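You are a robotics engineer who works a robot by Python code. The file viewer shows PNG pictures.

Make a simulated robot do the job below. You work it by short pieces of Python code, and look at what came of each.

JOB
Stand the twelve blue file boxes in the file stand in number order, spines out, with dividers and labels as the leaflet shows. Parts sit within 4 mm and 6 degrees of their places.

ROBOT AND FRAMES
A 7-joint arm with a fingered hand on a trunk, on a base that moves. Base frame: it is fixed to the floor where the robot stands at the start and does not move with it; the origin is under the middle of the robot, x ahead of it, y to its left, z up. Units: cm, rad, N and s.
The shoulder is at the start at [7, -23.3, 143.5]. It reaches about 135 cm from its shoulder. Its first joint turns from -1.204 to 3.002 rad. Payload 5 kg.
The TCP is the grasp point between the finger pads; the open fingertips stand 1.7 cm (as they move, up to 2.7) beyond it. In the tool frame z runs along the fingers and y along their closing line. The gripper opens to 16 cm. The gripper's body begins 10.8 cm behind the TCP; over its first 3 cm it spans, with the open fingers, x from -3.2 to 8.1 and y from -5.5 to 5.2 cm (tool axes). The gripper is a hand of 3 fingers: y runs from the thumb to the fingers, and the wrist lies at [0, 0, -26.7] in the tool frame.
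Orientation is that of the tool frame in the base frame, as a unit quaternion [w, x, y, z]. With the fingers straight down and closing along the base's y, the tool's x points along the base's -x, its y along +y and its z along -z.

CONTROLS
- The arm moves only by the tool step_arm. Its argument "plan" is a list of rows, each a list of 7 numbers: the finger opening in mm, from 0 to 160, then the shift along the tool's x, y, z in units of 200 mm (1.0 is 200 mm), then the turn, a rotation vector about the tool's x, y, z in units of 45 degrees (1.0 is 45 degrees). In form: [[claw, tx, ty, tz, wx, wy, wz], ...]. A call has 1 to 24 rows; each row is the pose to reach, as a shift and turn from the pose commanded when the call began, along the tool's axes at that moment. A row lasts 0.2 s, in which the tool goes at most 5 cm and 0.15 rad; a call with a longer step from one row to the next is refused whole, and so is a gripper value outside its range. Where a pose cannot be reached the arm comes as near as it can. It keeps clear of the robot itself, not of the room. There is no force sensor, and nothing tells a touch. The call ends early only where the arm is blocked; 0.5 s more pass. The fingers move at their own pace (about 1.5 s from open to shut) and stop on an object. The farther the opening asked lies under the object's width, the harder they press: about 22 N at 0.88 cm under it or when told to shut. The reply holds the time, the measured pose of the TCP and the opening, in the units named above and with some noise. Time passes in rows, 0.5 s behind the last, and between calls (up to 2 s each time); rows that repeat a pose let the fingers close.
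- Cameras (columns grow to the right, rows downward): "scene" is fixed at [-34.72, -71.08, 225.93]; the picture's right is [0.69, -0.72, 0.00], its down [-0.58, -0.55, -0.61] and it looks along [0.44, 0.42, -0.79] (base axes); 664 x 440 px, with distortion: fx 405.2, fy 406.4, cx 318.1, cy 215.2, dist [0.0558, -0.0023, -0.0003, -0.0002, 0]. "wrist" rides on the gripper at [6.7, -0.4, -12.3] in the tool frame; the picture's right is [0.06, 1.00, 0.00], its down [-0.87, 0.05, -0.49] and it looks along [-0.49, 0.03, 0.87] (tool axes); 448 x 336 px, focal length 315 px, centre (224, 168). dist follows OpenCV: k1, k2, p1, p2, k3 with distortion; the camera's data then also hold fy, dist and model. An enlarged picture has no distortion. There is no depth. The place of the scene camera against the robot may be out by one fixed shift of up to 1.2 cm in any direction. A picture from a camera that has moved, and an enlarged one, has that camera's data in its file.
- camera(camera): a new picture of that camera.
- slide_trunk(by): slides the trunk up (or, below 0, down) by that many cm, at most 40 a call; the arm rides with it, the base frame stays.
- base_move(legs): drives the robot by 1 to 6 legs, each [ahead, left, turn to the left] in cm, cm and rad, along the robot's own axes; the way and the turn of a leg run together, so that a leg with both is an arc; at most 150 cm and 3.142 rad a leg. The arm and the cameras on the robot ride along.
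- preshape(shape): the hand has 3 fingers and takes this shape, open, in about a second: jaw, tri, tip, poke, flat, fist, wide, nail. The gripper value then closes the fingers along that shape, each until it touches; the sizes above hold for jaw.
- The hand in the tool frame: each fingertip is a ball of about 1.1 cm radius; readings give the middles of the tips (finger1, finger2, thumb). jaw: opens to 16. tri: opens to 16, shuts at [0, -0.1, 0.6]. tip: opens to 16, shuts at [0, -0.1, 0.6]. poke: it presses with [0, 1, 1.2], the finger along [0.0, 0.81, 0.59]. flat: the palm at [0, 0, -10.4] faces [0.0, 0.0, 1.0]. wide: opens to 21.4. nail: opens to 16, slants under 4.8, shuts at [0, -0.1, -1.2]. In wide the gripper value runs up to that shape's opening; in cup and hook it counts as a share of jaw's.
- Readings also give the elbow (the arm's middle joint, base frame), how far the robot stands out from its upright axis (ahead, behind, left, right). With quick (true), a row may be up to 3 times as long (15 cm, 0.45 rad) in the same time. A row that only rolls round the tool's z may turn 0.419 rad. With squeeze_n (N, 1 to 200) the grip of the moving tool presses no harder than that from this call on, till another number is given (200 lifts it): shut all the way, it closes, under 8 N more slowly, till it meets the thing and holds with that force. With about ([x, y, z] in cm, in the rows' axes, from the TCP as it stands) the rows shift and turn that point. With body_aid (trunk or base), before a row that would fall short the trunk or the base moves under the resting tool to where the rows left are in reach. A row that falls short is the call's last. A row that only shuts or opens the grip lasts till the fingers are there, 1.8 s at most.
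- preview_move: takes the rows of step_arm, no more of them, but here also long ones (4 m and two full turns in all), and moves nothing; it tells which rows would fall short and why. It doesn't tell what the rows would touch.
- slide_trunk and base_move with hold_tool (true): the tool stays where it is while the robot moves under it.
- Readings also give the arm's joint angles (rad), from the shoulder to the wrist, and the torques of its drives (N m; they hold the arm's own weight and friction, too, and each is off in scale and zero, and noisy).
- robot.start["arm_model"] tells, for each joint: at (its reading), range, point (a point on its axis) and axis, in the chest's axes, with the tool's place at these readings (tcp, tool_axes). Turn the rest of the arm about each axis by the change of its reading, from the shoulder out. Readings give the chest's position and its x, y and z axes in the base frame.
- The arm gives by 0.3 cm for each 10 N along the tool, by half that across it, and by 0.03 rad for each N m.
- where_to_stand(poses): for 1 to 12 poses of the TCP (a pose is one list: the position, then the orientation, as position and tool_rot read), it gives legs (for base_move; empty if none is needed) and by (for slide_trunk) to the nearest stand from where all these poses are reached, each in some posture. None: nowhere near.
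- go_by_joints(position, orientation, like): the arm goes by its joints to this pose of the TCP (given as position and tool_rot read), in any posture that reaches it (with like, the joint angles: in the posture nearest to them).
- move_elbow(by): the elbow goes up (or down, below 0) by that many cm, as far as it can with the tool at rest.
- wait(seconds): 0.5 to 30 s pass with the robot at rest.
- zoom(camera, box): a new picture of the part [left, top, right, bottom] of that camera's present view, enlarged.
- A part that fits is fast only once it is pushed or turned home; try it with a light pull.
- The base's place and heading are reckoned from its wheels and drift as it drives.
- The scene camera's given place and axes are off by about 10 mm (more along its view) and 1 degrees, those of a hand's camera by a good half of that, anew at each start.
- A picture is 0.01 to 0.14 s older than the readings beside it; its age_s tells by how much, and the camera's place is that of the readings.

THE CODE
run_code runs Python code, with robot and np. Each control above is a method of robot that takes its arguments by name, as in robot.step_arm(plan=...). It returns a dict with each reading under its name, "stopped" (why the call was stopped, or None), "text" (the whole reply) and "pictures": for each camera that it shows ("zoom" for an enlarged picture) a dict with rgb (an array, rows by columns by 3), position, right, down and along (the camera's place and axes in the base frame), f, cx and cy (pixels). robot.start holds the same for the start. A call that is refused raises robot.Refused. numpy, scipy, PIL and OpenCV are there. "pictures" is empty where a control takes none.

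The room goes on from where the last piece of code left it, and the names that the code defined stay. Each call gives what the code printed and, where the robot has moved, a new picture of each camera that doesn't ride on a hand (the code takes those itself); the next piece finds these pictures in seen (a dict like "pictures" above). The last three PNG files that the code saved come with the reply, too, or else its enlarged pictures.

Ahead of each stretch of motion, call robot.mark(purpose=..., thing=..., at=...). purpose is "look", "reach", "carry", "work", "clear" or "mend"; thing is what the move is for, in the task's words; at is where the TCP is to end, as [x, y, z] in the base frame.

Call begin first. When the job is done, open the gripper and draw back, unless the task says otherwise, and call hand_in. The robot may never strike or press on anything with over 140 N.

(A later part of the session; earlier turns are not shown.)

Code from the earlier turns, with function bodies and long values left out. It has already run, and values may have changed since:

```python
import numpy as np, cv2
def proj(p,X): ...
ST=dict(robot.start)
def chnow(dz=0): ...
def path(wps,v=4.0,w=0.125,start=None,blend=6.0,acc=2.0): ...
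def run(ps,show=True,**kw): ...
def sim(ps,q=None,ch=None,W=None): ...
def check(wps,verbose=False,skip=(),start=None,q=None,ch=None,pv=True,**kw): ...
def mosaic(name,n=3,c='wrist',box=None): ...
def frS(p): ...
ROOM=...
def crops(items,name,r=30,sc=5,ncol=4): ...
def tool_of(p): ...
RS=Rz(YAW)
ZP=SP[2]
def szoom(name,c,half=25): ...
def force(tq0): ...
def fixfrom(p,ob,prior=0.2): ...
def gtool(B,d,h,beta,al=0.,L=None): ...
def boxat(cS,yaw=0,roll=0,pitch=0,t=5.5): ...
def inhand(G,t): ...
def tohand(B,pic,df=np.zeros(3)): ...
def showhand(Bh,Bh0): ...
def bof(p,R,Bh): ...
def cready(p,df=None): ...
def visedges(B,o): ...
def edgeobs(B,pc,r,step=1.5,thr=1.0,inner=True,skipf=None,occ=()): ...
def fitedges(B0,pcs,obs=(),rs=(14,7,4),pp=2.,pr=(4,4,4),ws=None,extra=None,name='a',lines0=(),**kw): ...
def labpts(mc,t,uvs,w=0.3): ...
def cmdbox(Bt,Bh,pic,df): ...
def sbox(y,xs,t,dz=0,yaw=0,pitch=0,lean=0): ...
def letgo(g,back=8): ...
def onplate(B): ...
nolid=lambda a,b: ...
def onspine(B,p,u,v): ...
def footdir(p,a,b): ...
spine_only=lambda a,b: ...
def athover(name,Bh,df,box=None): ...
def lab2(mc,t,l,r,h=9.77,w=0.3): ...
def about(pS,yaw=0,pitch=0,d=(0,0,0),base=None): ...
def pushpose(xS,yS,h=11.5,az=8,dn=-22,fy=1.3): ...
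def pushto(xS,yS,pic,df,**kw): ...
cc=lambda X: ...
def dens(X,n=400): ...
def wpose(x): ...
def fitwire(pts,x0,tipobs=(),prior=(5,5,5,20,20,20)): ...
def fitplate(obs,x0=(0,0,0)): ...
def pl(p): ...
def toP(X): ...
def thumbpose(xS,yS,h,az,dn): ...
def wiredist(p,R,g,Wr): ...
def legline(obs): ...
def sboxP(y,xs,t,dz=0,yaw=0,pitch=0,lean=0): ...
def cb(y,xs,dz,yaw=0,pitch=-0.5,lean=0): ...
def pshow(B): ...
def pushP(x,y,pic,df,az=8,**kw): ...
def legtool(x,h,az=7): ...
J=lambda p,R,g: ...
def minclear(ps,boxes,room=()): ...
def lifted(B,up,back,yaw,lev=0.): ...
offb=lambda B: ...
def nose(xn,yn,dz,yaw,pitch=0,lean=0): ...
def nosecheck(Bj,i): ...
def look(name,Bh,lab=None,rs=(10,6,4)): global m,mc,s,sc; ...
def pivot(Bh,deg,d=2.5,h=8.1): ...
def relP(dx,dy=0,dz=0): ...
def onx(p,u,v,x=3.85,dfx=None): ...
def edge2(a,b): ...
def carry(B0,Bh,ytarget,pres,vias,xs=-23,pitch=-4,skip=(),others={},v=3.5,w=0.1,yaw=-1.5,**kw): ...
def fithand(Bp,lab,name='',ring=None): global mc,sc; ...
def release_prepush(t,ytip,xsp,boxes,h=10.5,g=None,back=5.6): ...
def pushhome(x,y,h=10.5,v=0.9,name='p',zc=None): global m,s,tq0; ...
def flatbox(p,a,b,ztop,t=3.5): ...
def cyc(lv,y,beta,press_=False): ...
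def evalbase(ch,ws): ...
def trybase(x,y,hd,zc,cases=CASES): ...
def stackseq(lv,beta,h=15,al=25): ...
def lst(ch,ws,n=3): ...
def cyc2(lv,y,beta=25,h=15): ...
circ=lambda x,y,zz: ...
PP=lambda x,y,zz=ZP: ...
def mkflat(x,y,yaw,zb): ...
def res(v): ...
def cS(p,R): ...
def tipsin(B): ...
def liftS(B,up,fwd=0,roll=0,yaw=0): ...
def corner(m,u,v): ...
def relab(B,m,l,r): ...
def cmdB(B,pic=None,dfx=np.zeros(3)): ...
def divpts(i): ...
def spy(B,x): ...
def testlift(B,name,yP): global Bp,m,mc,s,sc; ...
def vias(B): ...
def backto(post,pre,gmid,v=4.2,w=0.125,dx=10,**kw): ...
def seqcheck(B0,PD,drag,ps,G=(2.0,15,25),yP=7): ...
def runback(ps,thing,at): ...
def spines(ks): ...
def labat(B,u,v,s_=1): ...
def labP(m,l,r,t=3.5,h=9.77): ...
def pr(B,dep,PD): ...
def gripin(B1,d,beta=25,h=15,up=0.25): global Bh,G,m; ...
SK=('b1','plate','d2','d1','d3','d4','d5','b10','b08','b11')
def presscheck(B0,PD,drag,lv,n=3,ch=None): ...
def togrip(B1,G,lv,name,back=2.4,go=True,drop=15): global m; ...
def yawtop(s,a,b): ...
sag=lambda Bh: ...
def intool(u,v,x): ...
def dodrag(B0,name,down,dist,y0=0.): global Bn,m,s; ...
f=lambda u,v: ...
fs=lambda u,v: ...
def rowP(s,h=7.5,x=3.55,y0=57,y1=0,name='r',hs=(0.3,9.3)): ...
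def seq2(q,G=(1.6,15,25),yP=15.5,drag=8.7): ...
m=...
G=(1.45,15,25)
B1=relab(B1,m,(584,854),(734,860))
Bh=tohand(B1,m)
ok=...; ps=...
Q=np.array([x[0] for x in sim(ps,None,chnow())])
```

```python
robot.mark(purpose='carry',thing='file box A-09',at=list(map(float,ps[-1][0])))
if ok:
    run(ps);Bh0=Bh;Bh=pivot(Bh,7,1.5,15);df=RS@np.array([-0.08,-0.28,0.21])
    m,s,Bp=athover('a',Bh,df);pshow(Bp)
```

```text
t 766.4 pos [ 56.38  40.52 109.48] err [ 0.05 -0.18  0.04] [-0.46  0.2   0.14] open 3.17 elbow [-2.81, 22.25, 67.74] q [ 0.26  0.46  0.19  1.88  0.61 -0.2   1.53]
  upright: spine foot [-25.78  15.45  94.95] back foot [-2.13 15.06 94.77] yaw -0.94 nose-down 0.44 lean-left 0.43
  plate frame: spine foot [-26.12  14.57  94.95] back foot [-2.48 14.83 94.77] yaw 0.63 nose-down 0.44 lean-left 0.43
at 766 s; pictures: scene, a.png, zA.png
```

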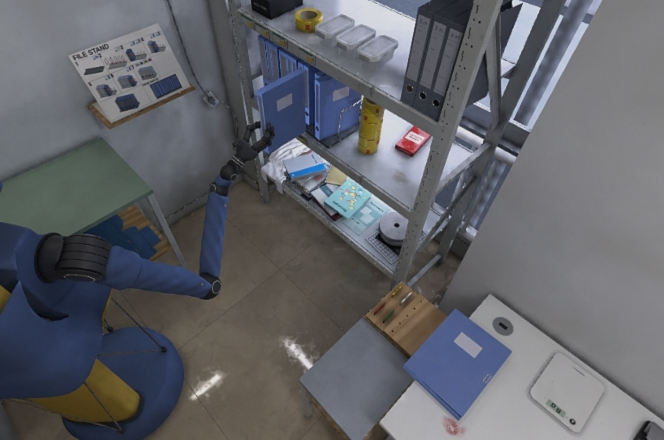

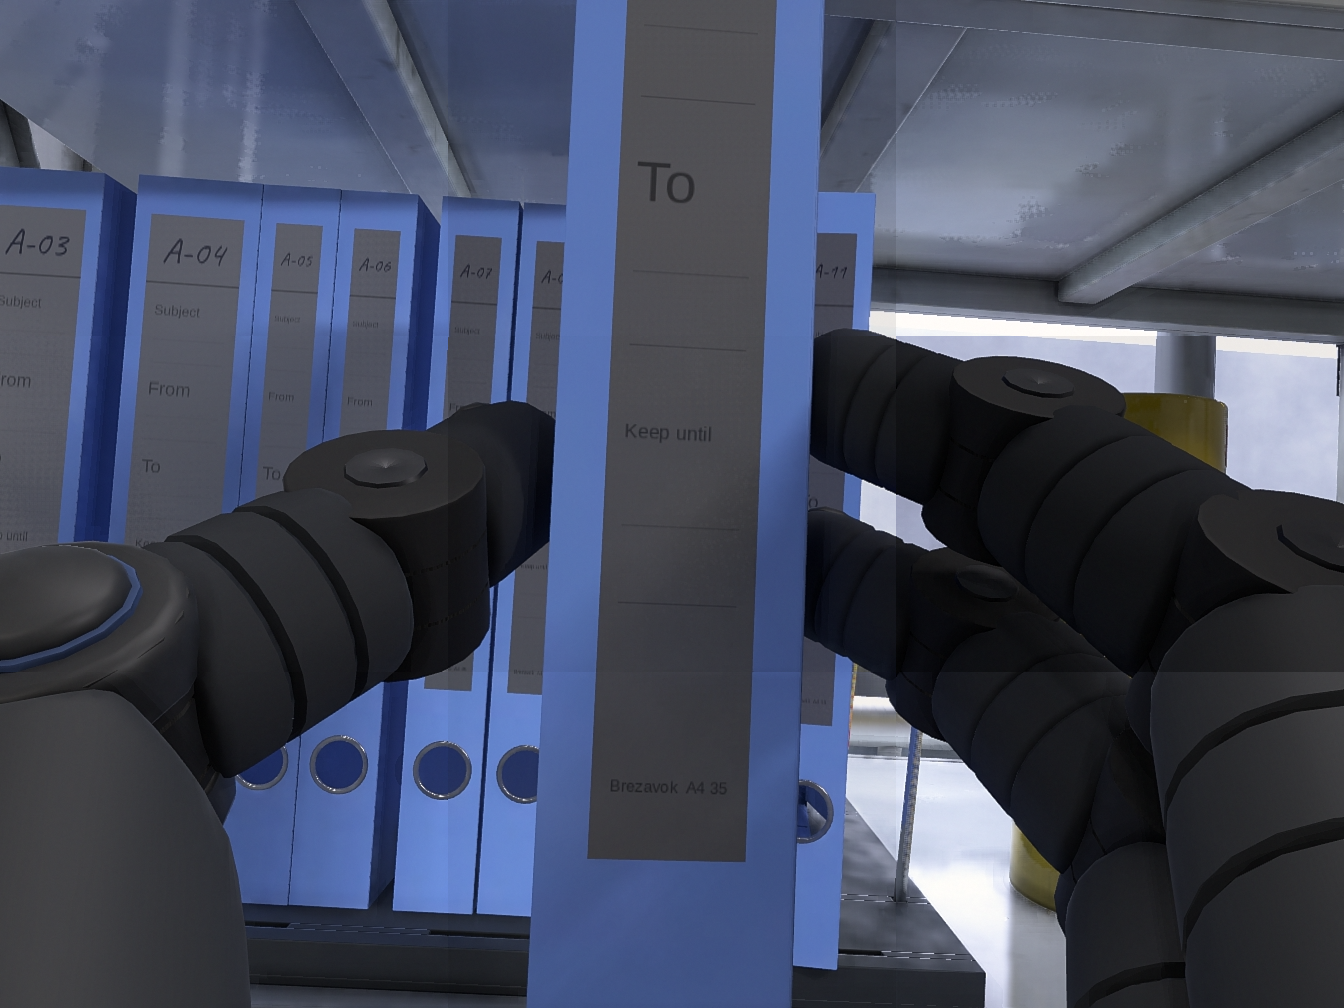

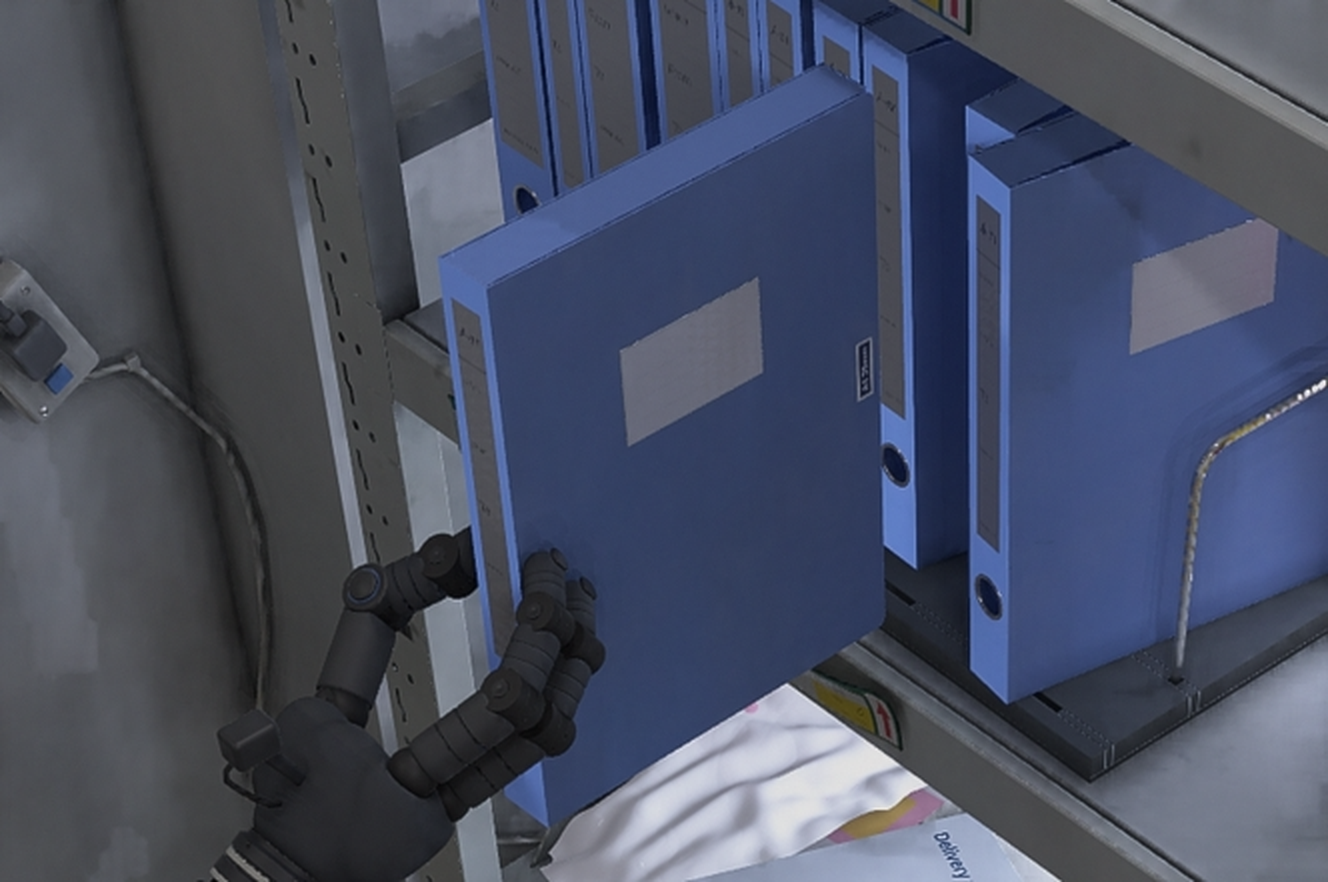

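```python
mg=dict(m,rgb=np.clip((m['rgb']/255.)**0.6*330,0,255).astype(np.uint8))
pts=[(PP(1.5,23.075,ZP)),(PP(1.5,28.945,ZP)),(PP(1.5,3.925,ZP)),(PP(7.6,1.5,ZP)),PP(3.6,26.25,ZP),PP(3.6,25.1,ZP),PP(3.6,29.75,ZP+32),PP(3.6,25.1,ZP+32)]
mc=cready(m,df);uv=proj(mc,pts);print(uv)
crops([(mg,*x) for x in uv],'c',r=22,sc=6)
```

```text
[[429.08 934.39]
 [287.56 927.64]
 [882.73 956.04]
 [900.33 903.27]
 [367.36 910.91]
 [393.67 912.18]
 [340.17 188.74]
 [443.61 195.92]]
at 766 s; pictures: c.png
```

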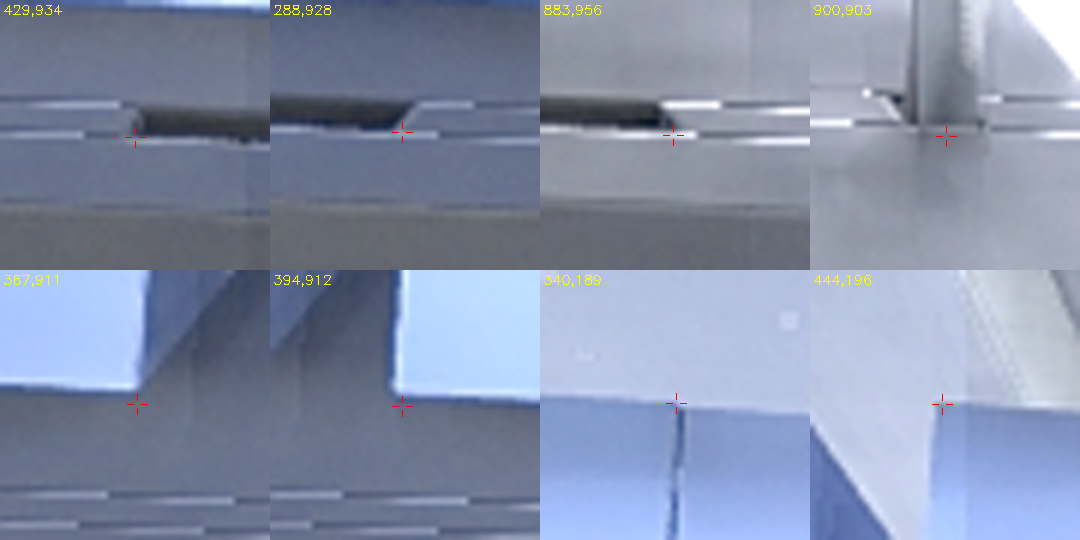

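```python
ob=[(pts[0],427.5,931.8),(pts[1],288.5,925.5),(pts[2],881.5,953.3),(pts[3],900.3,901.5),(pts[4],367.5,908.5),(pts[5],393,910),(pts[6],340.7,189.3),(pts[7],443,196)]
df=fixfrom(m,ob,prior=0.3)
pT,RT_=tool_of(m);Bp=bof(pT+df,RT_,Bh)
Bj=fithand(Bp,(corner(m,588,858),corner(m,745,862)),name='ab');nosecheck(Bj,1)
Bh=tohand(Bj,m,df);showhand(Bh,Bh0)
```

```text
fix [-0.2  -0.31  0.16] [ 1.5  0.3 -0.6 -0.2 -0.2  0.4 -1.3 -0.1 -0.1  0.3  0.7  0.1 -0.4 -0.7  0.5 -0.2]
edges 17 within 2px 17 pts [-0.6 -0.3  0.1  0.2] sd [0.3  0.04 0.05] [0.17 1.16 1.68]
  upright: spine foot [-26.1   15.25  94.98] back foot [-2.46 15.1  94.59] yaw -0.35 nose-down 0.93 lean-left 1.01
edges 96 within 2px 89 pts [] sd [0.14 0.18 0.16] [0.19 0.21 0.21]
  upright: spine foot [-26.07  15.17  94.92] back foot [-2.42 15.36 94.59] yaw 0.45 nose-down 0.82 lean-left 0.25
edges 105 within 2px 87 pts [-0.  -0.1 -0.1  0.4] sd [0.07 0.04 0.03] [0.18 0.21 0.18]
  upright: spine foot [-26.03  15.29  94.93] back foot [-2.39 15.4  94.43] yaw 0.26 nose-down 1.22 lean-left 0.67
  plate frame: spine foot [-26.38  14.41  94.93] back foot [-2.74 15.16 94.43] yaw 1.83 nose-down 1.22 lean-left 0.67
  right nose corner [array([-2.69, 13.41, 94.45]), array([ -2.37,  13.6 , 109.45])] left [array([-2.8 , 16.91, 94.41]), array([ -2.13,  17.31, 126.4 ])]
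  in hand: turn about box axes (d,left,up) [-0.19  7.77  1.22] TCP in box [ 1.08 -0.11 14.78]
at 766 s; pictures: a.png, b.png
```

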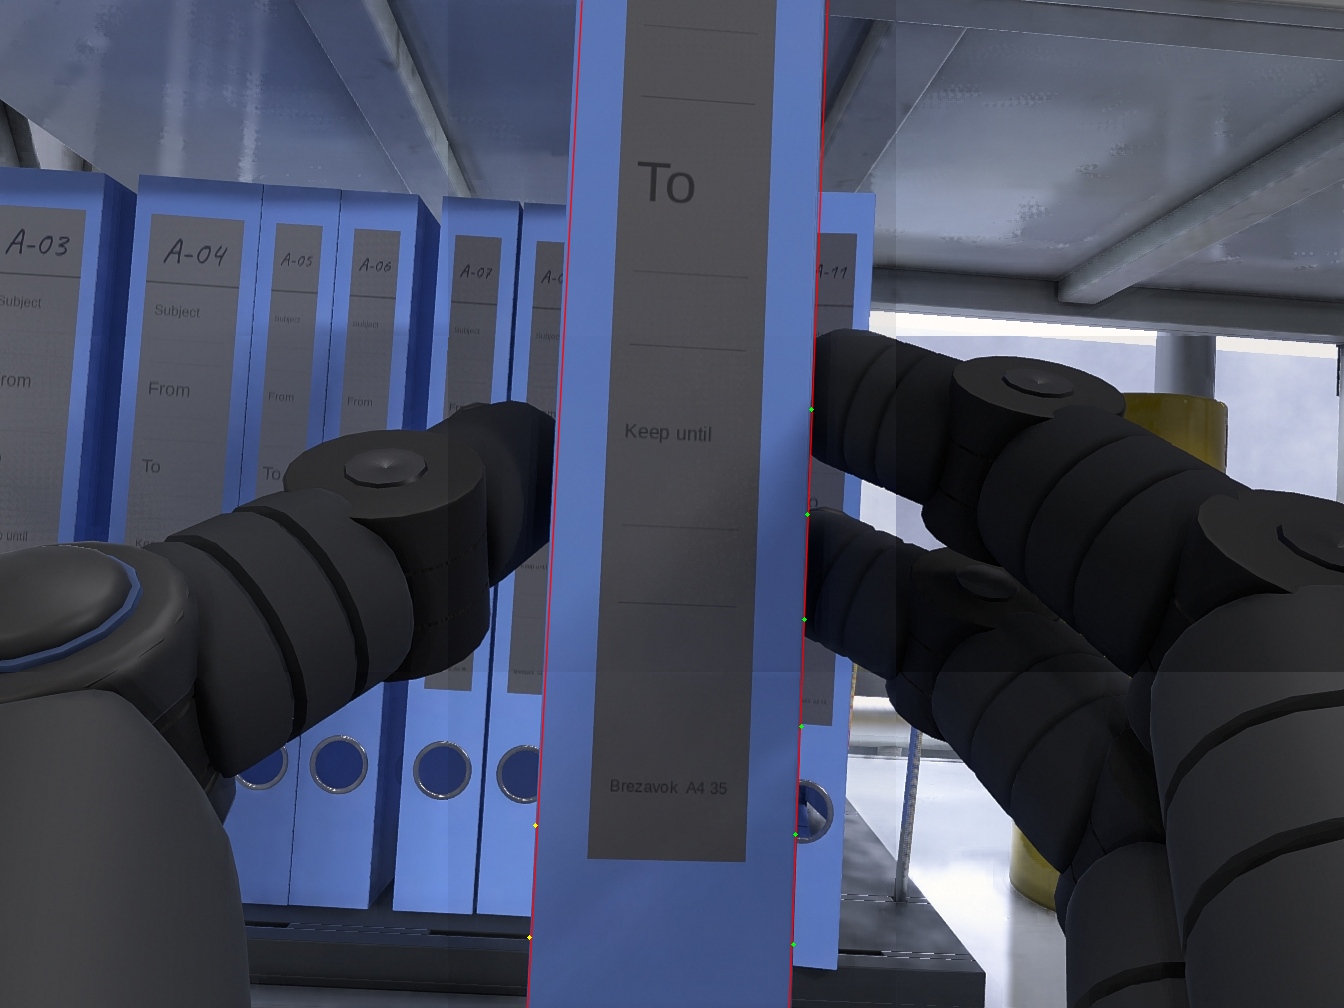

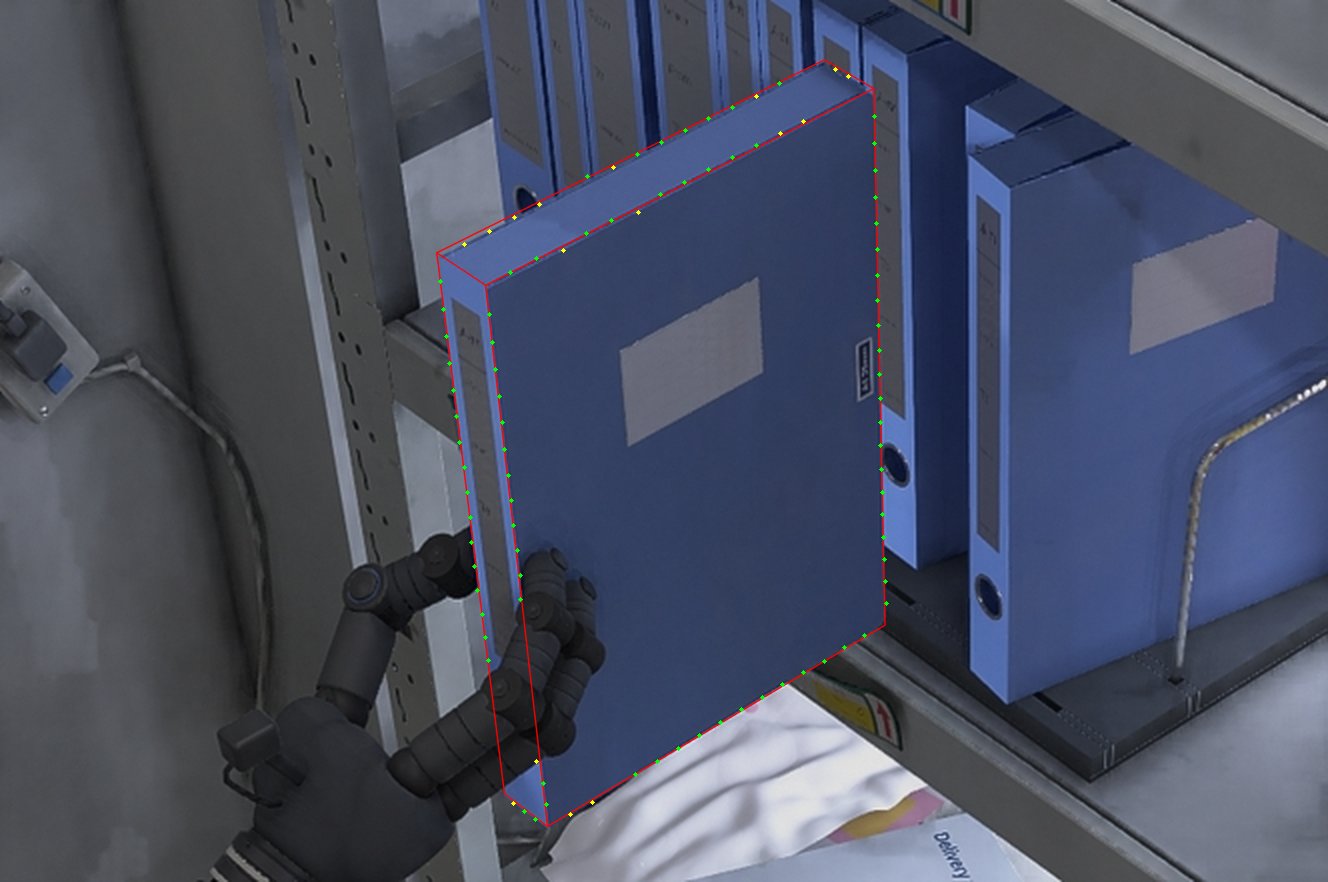

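```python
tq0=np.array(ST['joint torques'])
w=[nose(2.0,15.45,0.9,1.5,-0.3)+(0,),nose(4.8,15.6,0.7,2.0,-0.3)+(0,),nose(6.7,16.35,0.6,4.0,-0.3)+(0,)]
ps,qe,ok=check(w,v=1.2,w=0.04,blend=0.5,skip=SK)
robot.mark(purpose='carry',thing='file box A-09',at=list(map(float,w[-1][0])))
if ok:
    run(ps);print(force(tq0));Bj=look('a',Bh)
```

```text
rows 10 min self 13.3 margin 0.66 err 0.000 clr 24 mid 14 qend [ 0.35  0.5   0.2   1.61  0.54 -0.04  1.7 ]
every row is in reach
t 769.4 pos [ 65.5   39.65 107.15] err [ 0.11 -0.17  0.04] [-0.12 -0.05  0.03] open 3.21 elbow [0.88, 23.06, 70.78] q [ 0.35  0.5   0.19  1.63  0.54 -0.05  1.69]
[3.66 0.15 3.91]
  upright: spine foot [-16.29  15.43  92.55] back foot [ 7.33 16.41 92.85] yaw 2.38 nose-down -0.74 lean-left -0.31
edges 111 within 2px 100 pts [] sd [0.08 0.04 0.08] [0.13 0.22 0.19]
  upright: spine foot [-16.7   15.44  92.32] back foot [ 6.93 16.21 92.12] yaw 1.85 nose-down 0.49 lean-left 0.01
  plate frame: spine foot [-17.05  14.81  92.32] back foot [ 6.55 16.22 92.12] yaw 3.42 nose-down 0.49 lean-left 0.01
  right nose corner [array([ 6.66, 14.48, 92.12]), array([  6.79,  14.49, 107.12])] left [array([ 6.45, 17.97, 92.12]), array([  6.72,  17.99, 124.11])]
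  in hand: turn about box axes (d,left,up) [-0.32  1.23 -0.53] TCP in box [ 1.17 -0.2  15.03]
at 769 s; pictures: scene, a.png, zA.png
```

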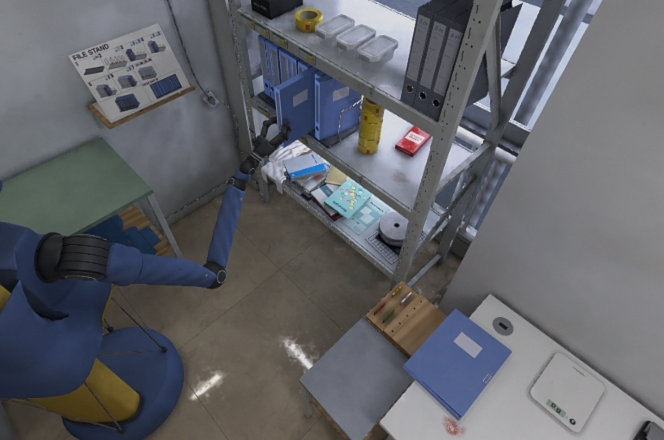

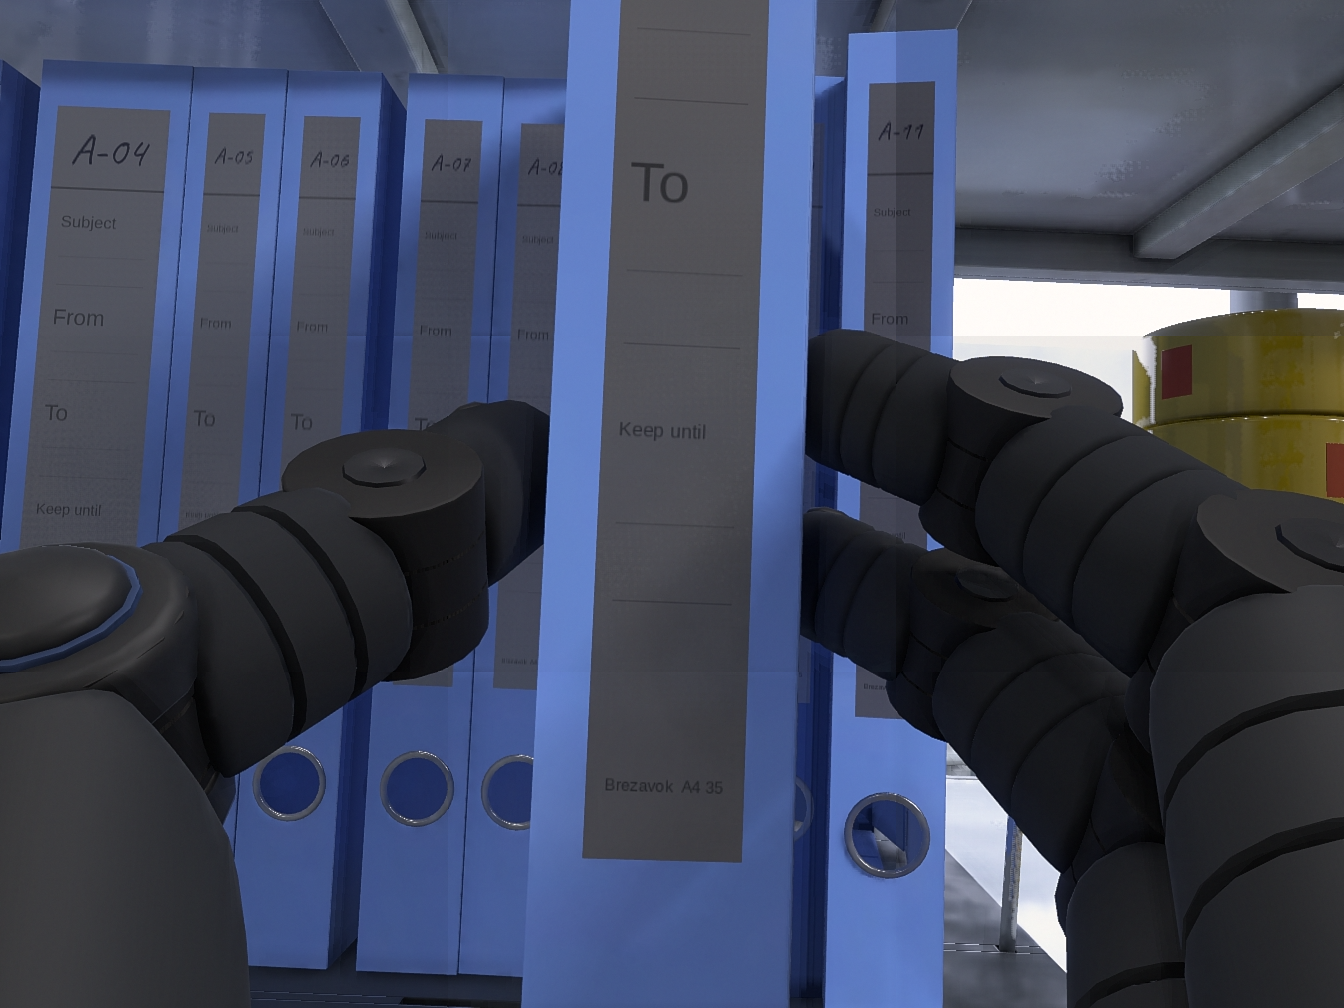

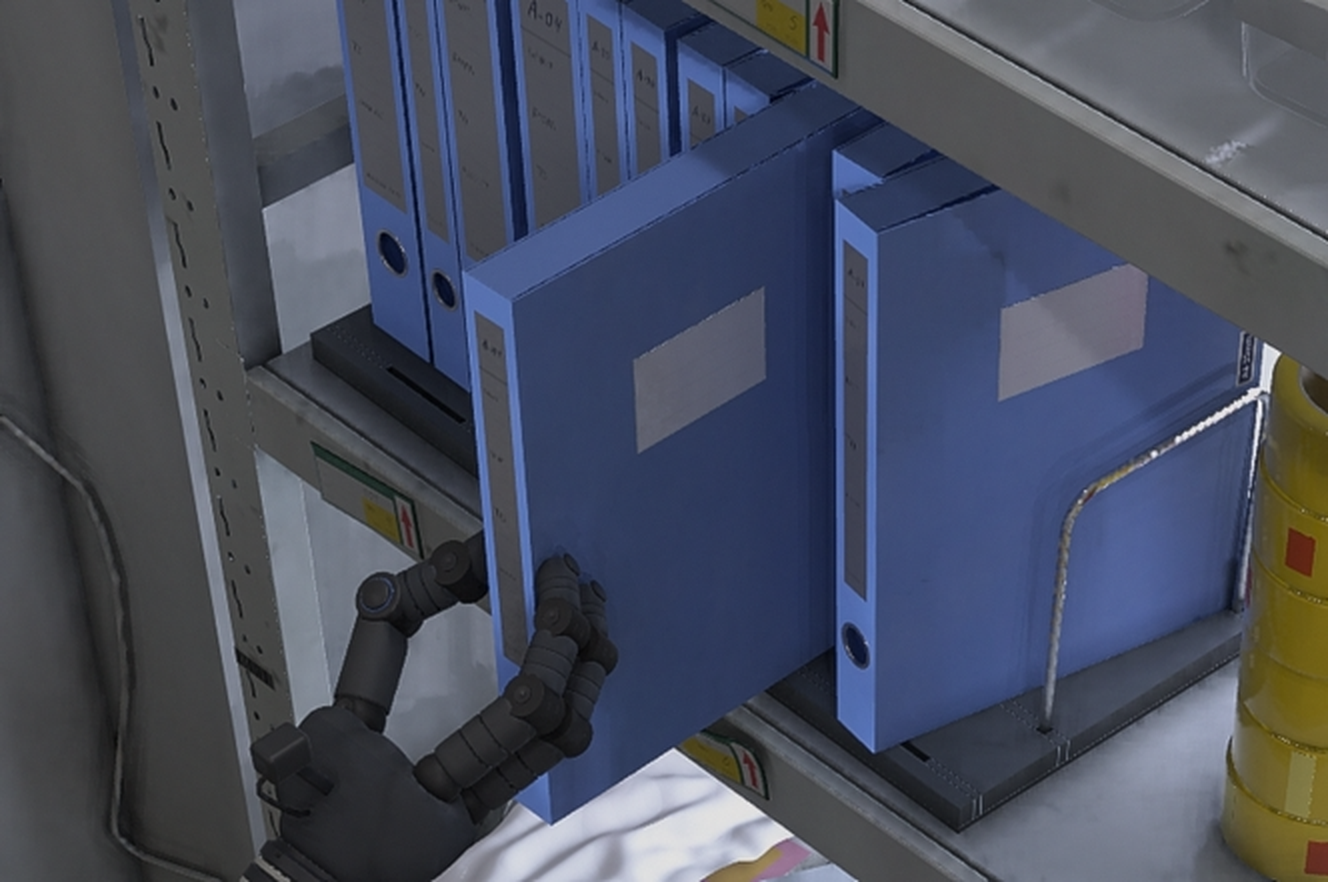

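```python
Bh=tohand(Bj,m,df);tq0=np.array(ST['joint torques'])
w=[nose(9.5,16.35,0.45,3.5,0.4)+(0,),cb(15.5,-9.5,0.45,3.2,0.4)+(0,)]
ps,qe,ok=check(w,v=1.0,w=0.04,blend=0.5,skip=SK)
robot.mark(purpose='carry',thing='file box A-09',at=list(map(float,w[-1][0])))
if ok:
    run(ps);print(force(tq0));Bj=look('a',Bh)
```

```text
rows 10 min self 14.2 margin 0.91 err 0.000 clr 17 mid 14 qend [0.48 0.53 0.17 1.4  0.5  0.04 1.75]
every row is in reach
t 771.7 pos [ 72.95  39.58 107.43] err [ 0.   -0.06  0.21] [-0.13  0.05  0.  ] open 3.22 elbow [5.79, 25.58, 73.99] q [0.47 0.53 0.17 1.43 0.5  0.03 1.73]
[4.92 1.74 3.98]
  upright: spine foot [-9.25 15.93 92.68] back foot [14.39 16.59 92.43] yaw 1.58 nose-down 0.60 lean-left 0.07
edges 84 within 2px 79 pts [] sd [0.09 0.04 0.11] [0.15 0.28 0.82]
  upright: spine foot [-9.68 16.11 92.6 ] back foot [13.95 15.68 91.74] yaw -1.05 nose-down 2.09 lean-left -0.16
  plate frame: spine foot [-10.05  15.68  92.6 ] back foot [13.59 15.89 91.74] yaw 0.52 nose-down 2.09 lean-left -0.16
  right nose corner [array([13.6 , 14.14, 91.73]), array([ 14.15,  14.1 , 106.72])] left [array([13.57, 17.64, 91.74]), array([ 14.74,  17.56, 123.72])]
  in hand: turn about box axes (d,left,up) [ 0.29  1.48 -2.63] TCP in box [ 1.22 -0.26 15.16]
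at 772 s; pictures: scene, a.png, zA.png
```

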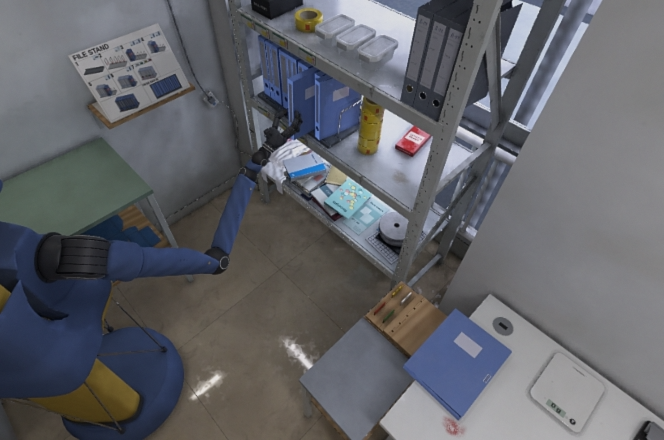

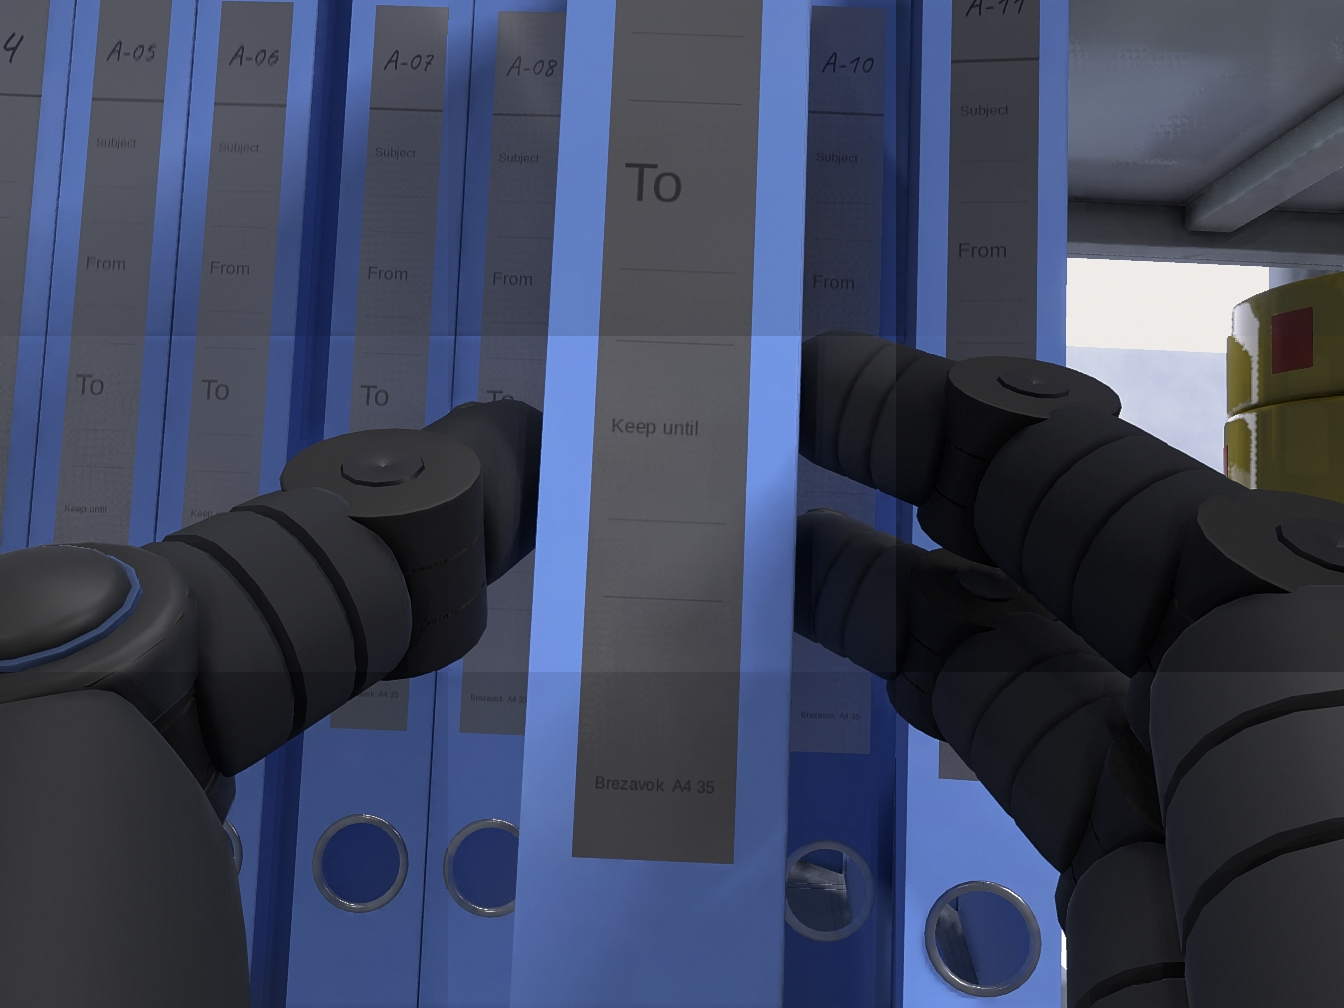

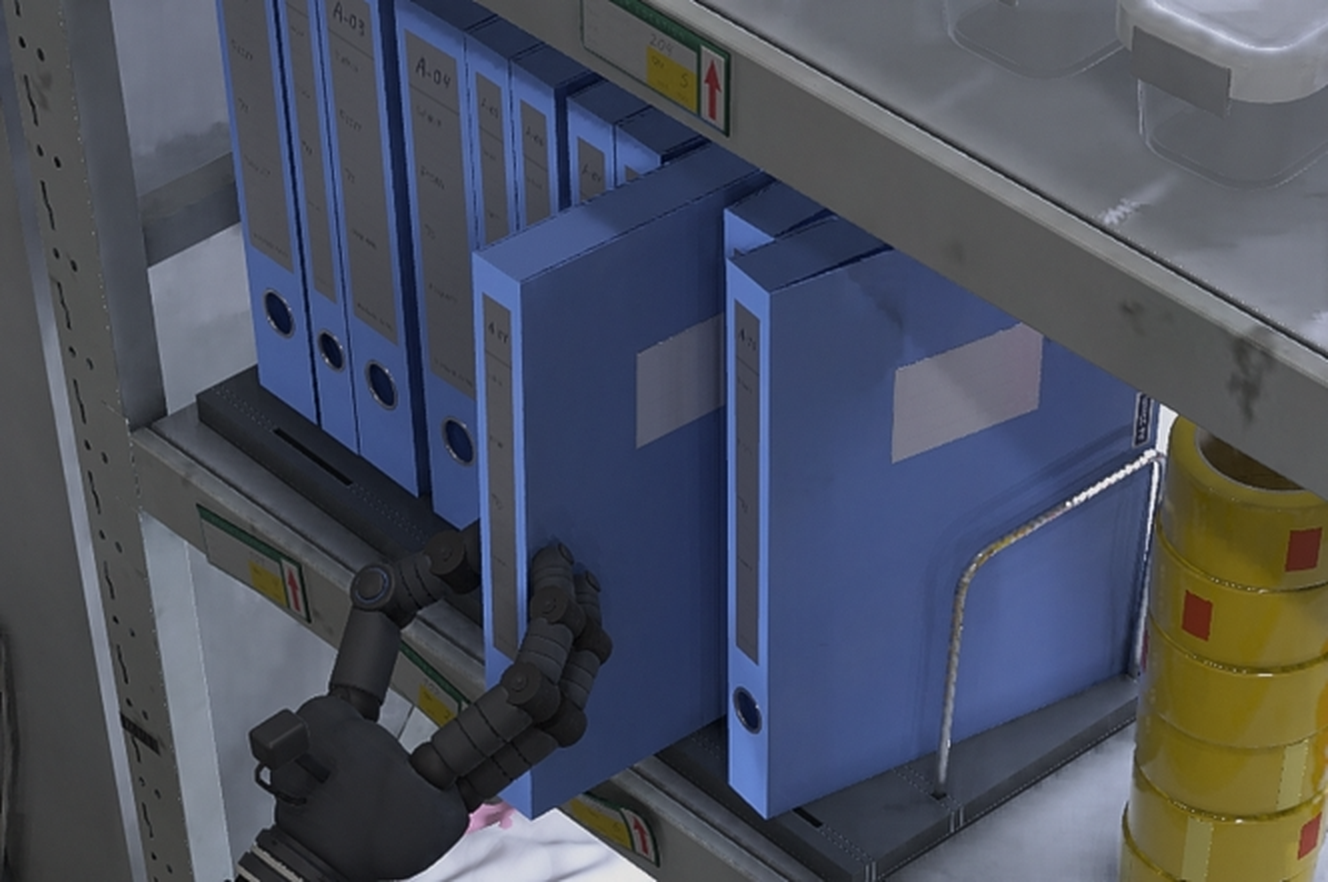

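```python
BX={6:sboxP(28.,3.6,3.5),7:sboxP(23.45,3.6,3.5),8:sboxP(19.9,3.6,3.5),10:sboxP(11.1,3.1,3.5),11:sboxP(7.9,0.2,3.5,yaw=-5)}
print('A10',labP(m,(790,751),(870,753)) if 0 else '')
for xs in(-2,-1,0,0.7):
    w=cb(15.8,xs,0.4,4.4,0.4);print(xs);minclear([(w[0]+df,w[1],32)],BX)
tq0=np.array(ST['joint torques'])
w=[cb(15.8,-2.0,0.35,4.4,0.4)+(0,)]
ps,qe,ok=check(w,v=1.0,w=0.04,blend=0.5,skip=SK)
robot.mark(purpose='carry',thing='file box A-09',at=list(map(float,w[-1][0])))
if ok:
    run(ps);print(force(tq0));Bj=look('a',Bh)
    pT,RT_=tool_of(m);print([toP(pT+df+RT_@np.array(t)) for t in ST['fingertips']])
```

```text
A10 
-2
{6: (7.0, 0, 18), 7: (4.0, 0, 16), 8: (2.9, 0, 16), 10: (1.2, 0, 8), 11: (0.7, 0, 10)}
-1
{6: (6.3, 0, 18), 7: (3.2, 0, 16), 8: (1.9, 0, 16), 10: (0.2, 0, 8), 11: (0.4, 0, 10)}
0
{6: (5.8, 0, 18), 7: (2.5, 0, 17), 8: (0.9, 0, 16), 10: (-0.6, 0, 8), 11: (-0.2, 0, 11)}
0.7
{6: (5.4, 0, 18), 7: (2.0, 0, 17), 8: (0.2, 0, 16), 10: (-0.9, 0, 9), 11: (-0.3, 0, 11)}
rows 10 min self 14.8 margin 0.93 err 0.000 clr 9 mid 14 qend [0.62 0.55 0.16 1.16 0.43 0.16 1.8 ]
every row is in reach
t 774.1 pos [ 80.4   38.97 106.91] err [-0.1  -0.11  0.05] [-0.17  0.09 -0.48] open 3.21 elbow [10.39, 27.95, 78.45] q [0.61 0.56 0.15 1.19 0.45 0.14 1.79]
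[5.91 2.15 3.82]
  upright: spine foot [-1.72 16.26 92.02] back foot [21.91 17.24 91.84] yaw 2.36 nose-down 0.44 lean-left -0.16
edges 62 within 2px 51 pts [] sd [0.12 0.05 0.09] [0.17 0.31 0.7 ]
  upright: spine foot [-1.63 16.35 91.84] back foot [22.   17.08 91.38] yaw 1.77 nose-down 1.12 lean-left -0.18
  plate frame: spine foot [-2.01 16.13 91.84] back foot [21.59 17.51 91.38] yaw 3.34 nose-down 1.12 lean-left -0.18
  right nose corner [array([21.7 , 15.76, 91.37]), array([ 21.99,  15.73, 106.37])] left [array([21.49, 19.25, 91.38]), array([ 22.12,  19.19, 123.38])]
  in hand: turn about box axes (d,left,up) [ 0.04  0.68 -0.59] TCP in box [ 0.91 -0.26 15.22]
[array([ -1.07,  13.59, 108.55]), array([  0.68,  13.57, 106.07]), array([ -0.58,  18.74, 107.3 ])]
at 774 s; pictures: scene, a.png, zA.png
```

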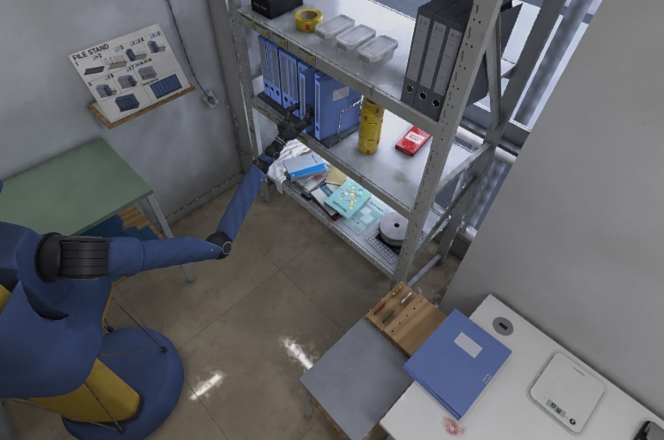

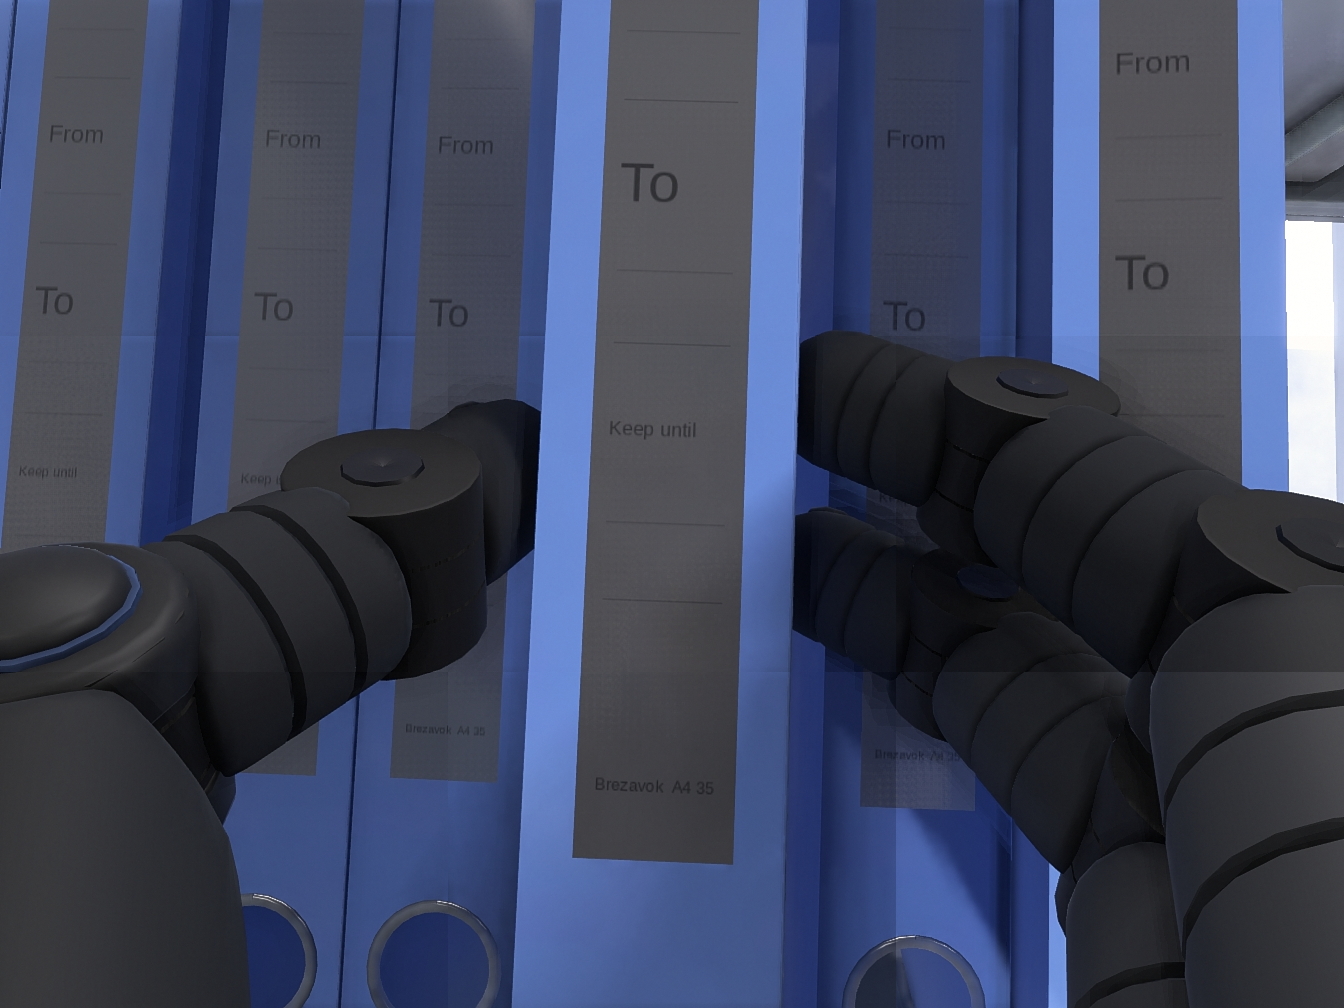

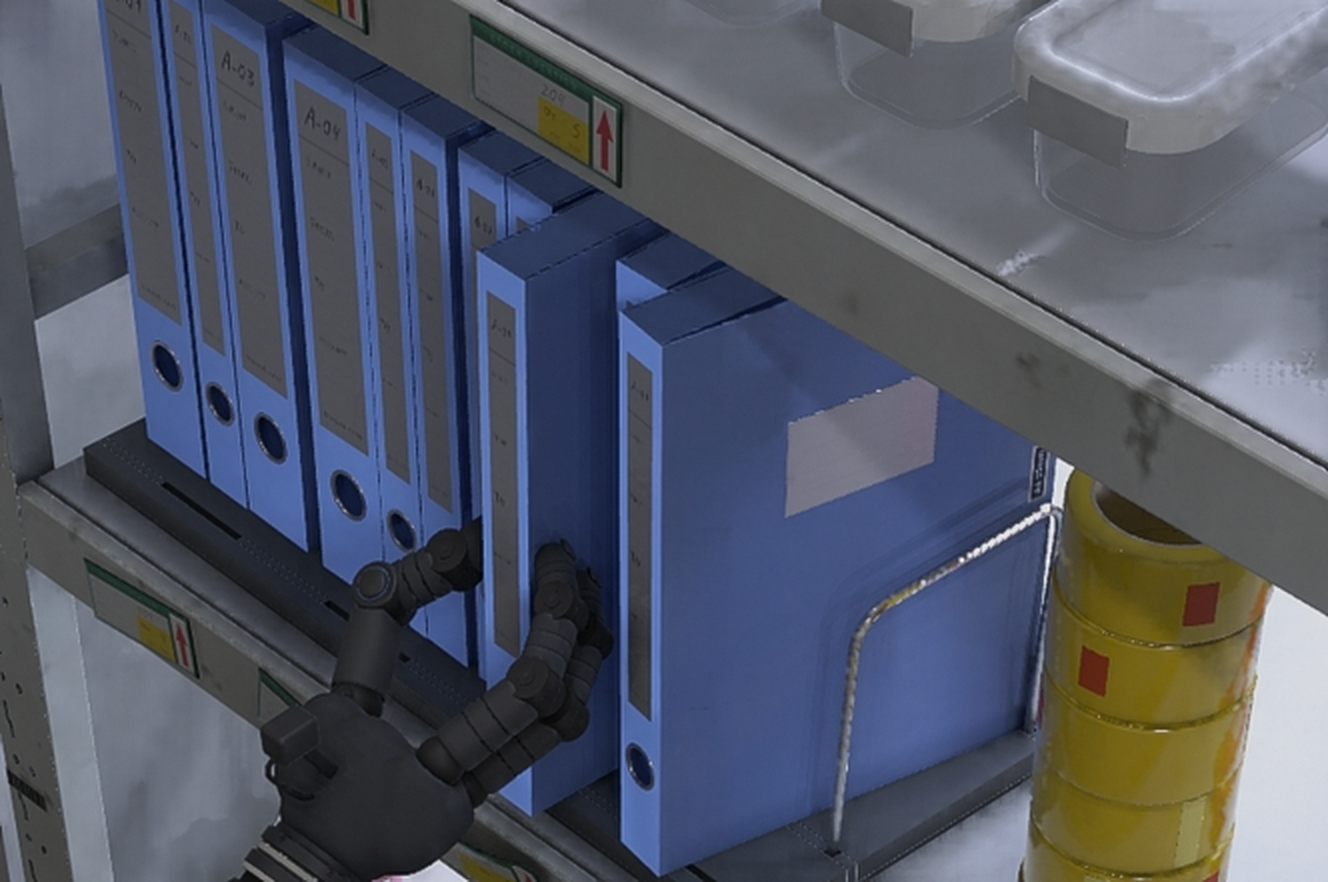

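```python
tq0=np.array(ST['joint torques'])
p,R=relP(1.5,0,0.1);robot.mark(purpose='carry',thing='file box A-09',at=list(map(float,p)))
run(path([(p,R,0.)],v=0.5),show=False);print(force(tq0),ST['opening'])
m=mosaic('a');pT,RT_=tool_of(m);print([toP(pT+df+RT_@np.array(t)) for t in ST['fingertips']]);s=szoom('zA',frS([5,14,ZP+14]),45)
```

```text
[ 0.11 -0.54 -0.58] 3.21
[array([  0.35,  13.23, 108.68]), array([  2.1 ,  13.21, 106.2 ]), array([  0.84,  18.38, 107.41])]
at 776 s; pictures: scene, a.png, zA.png
```

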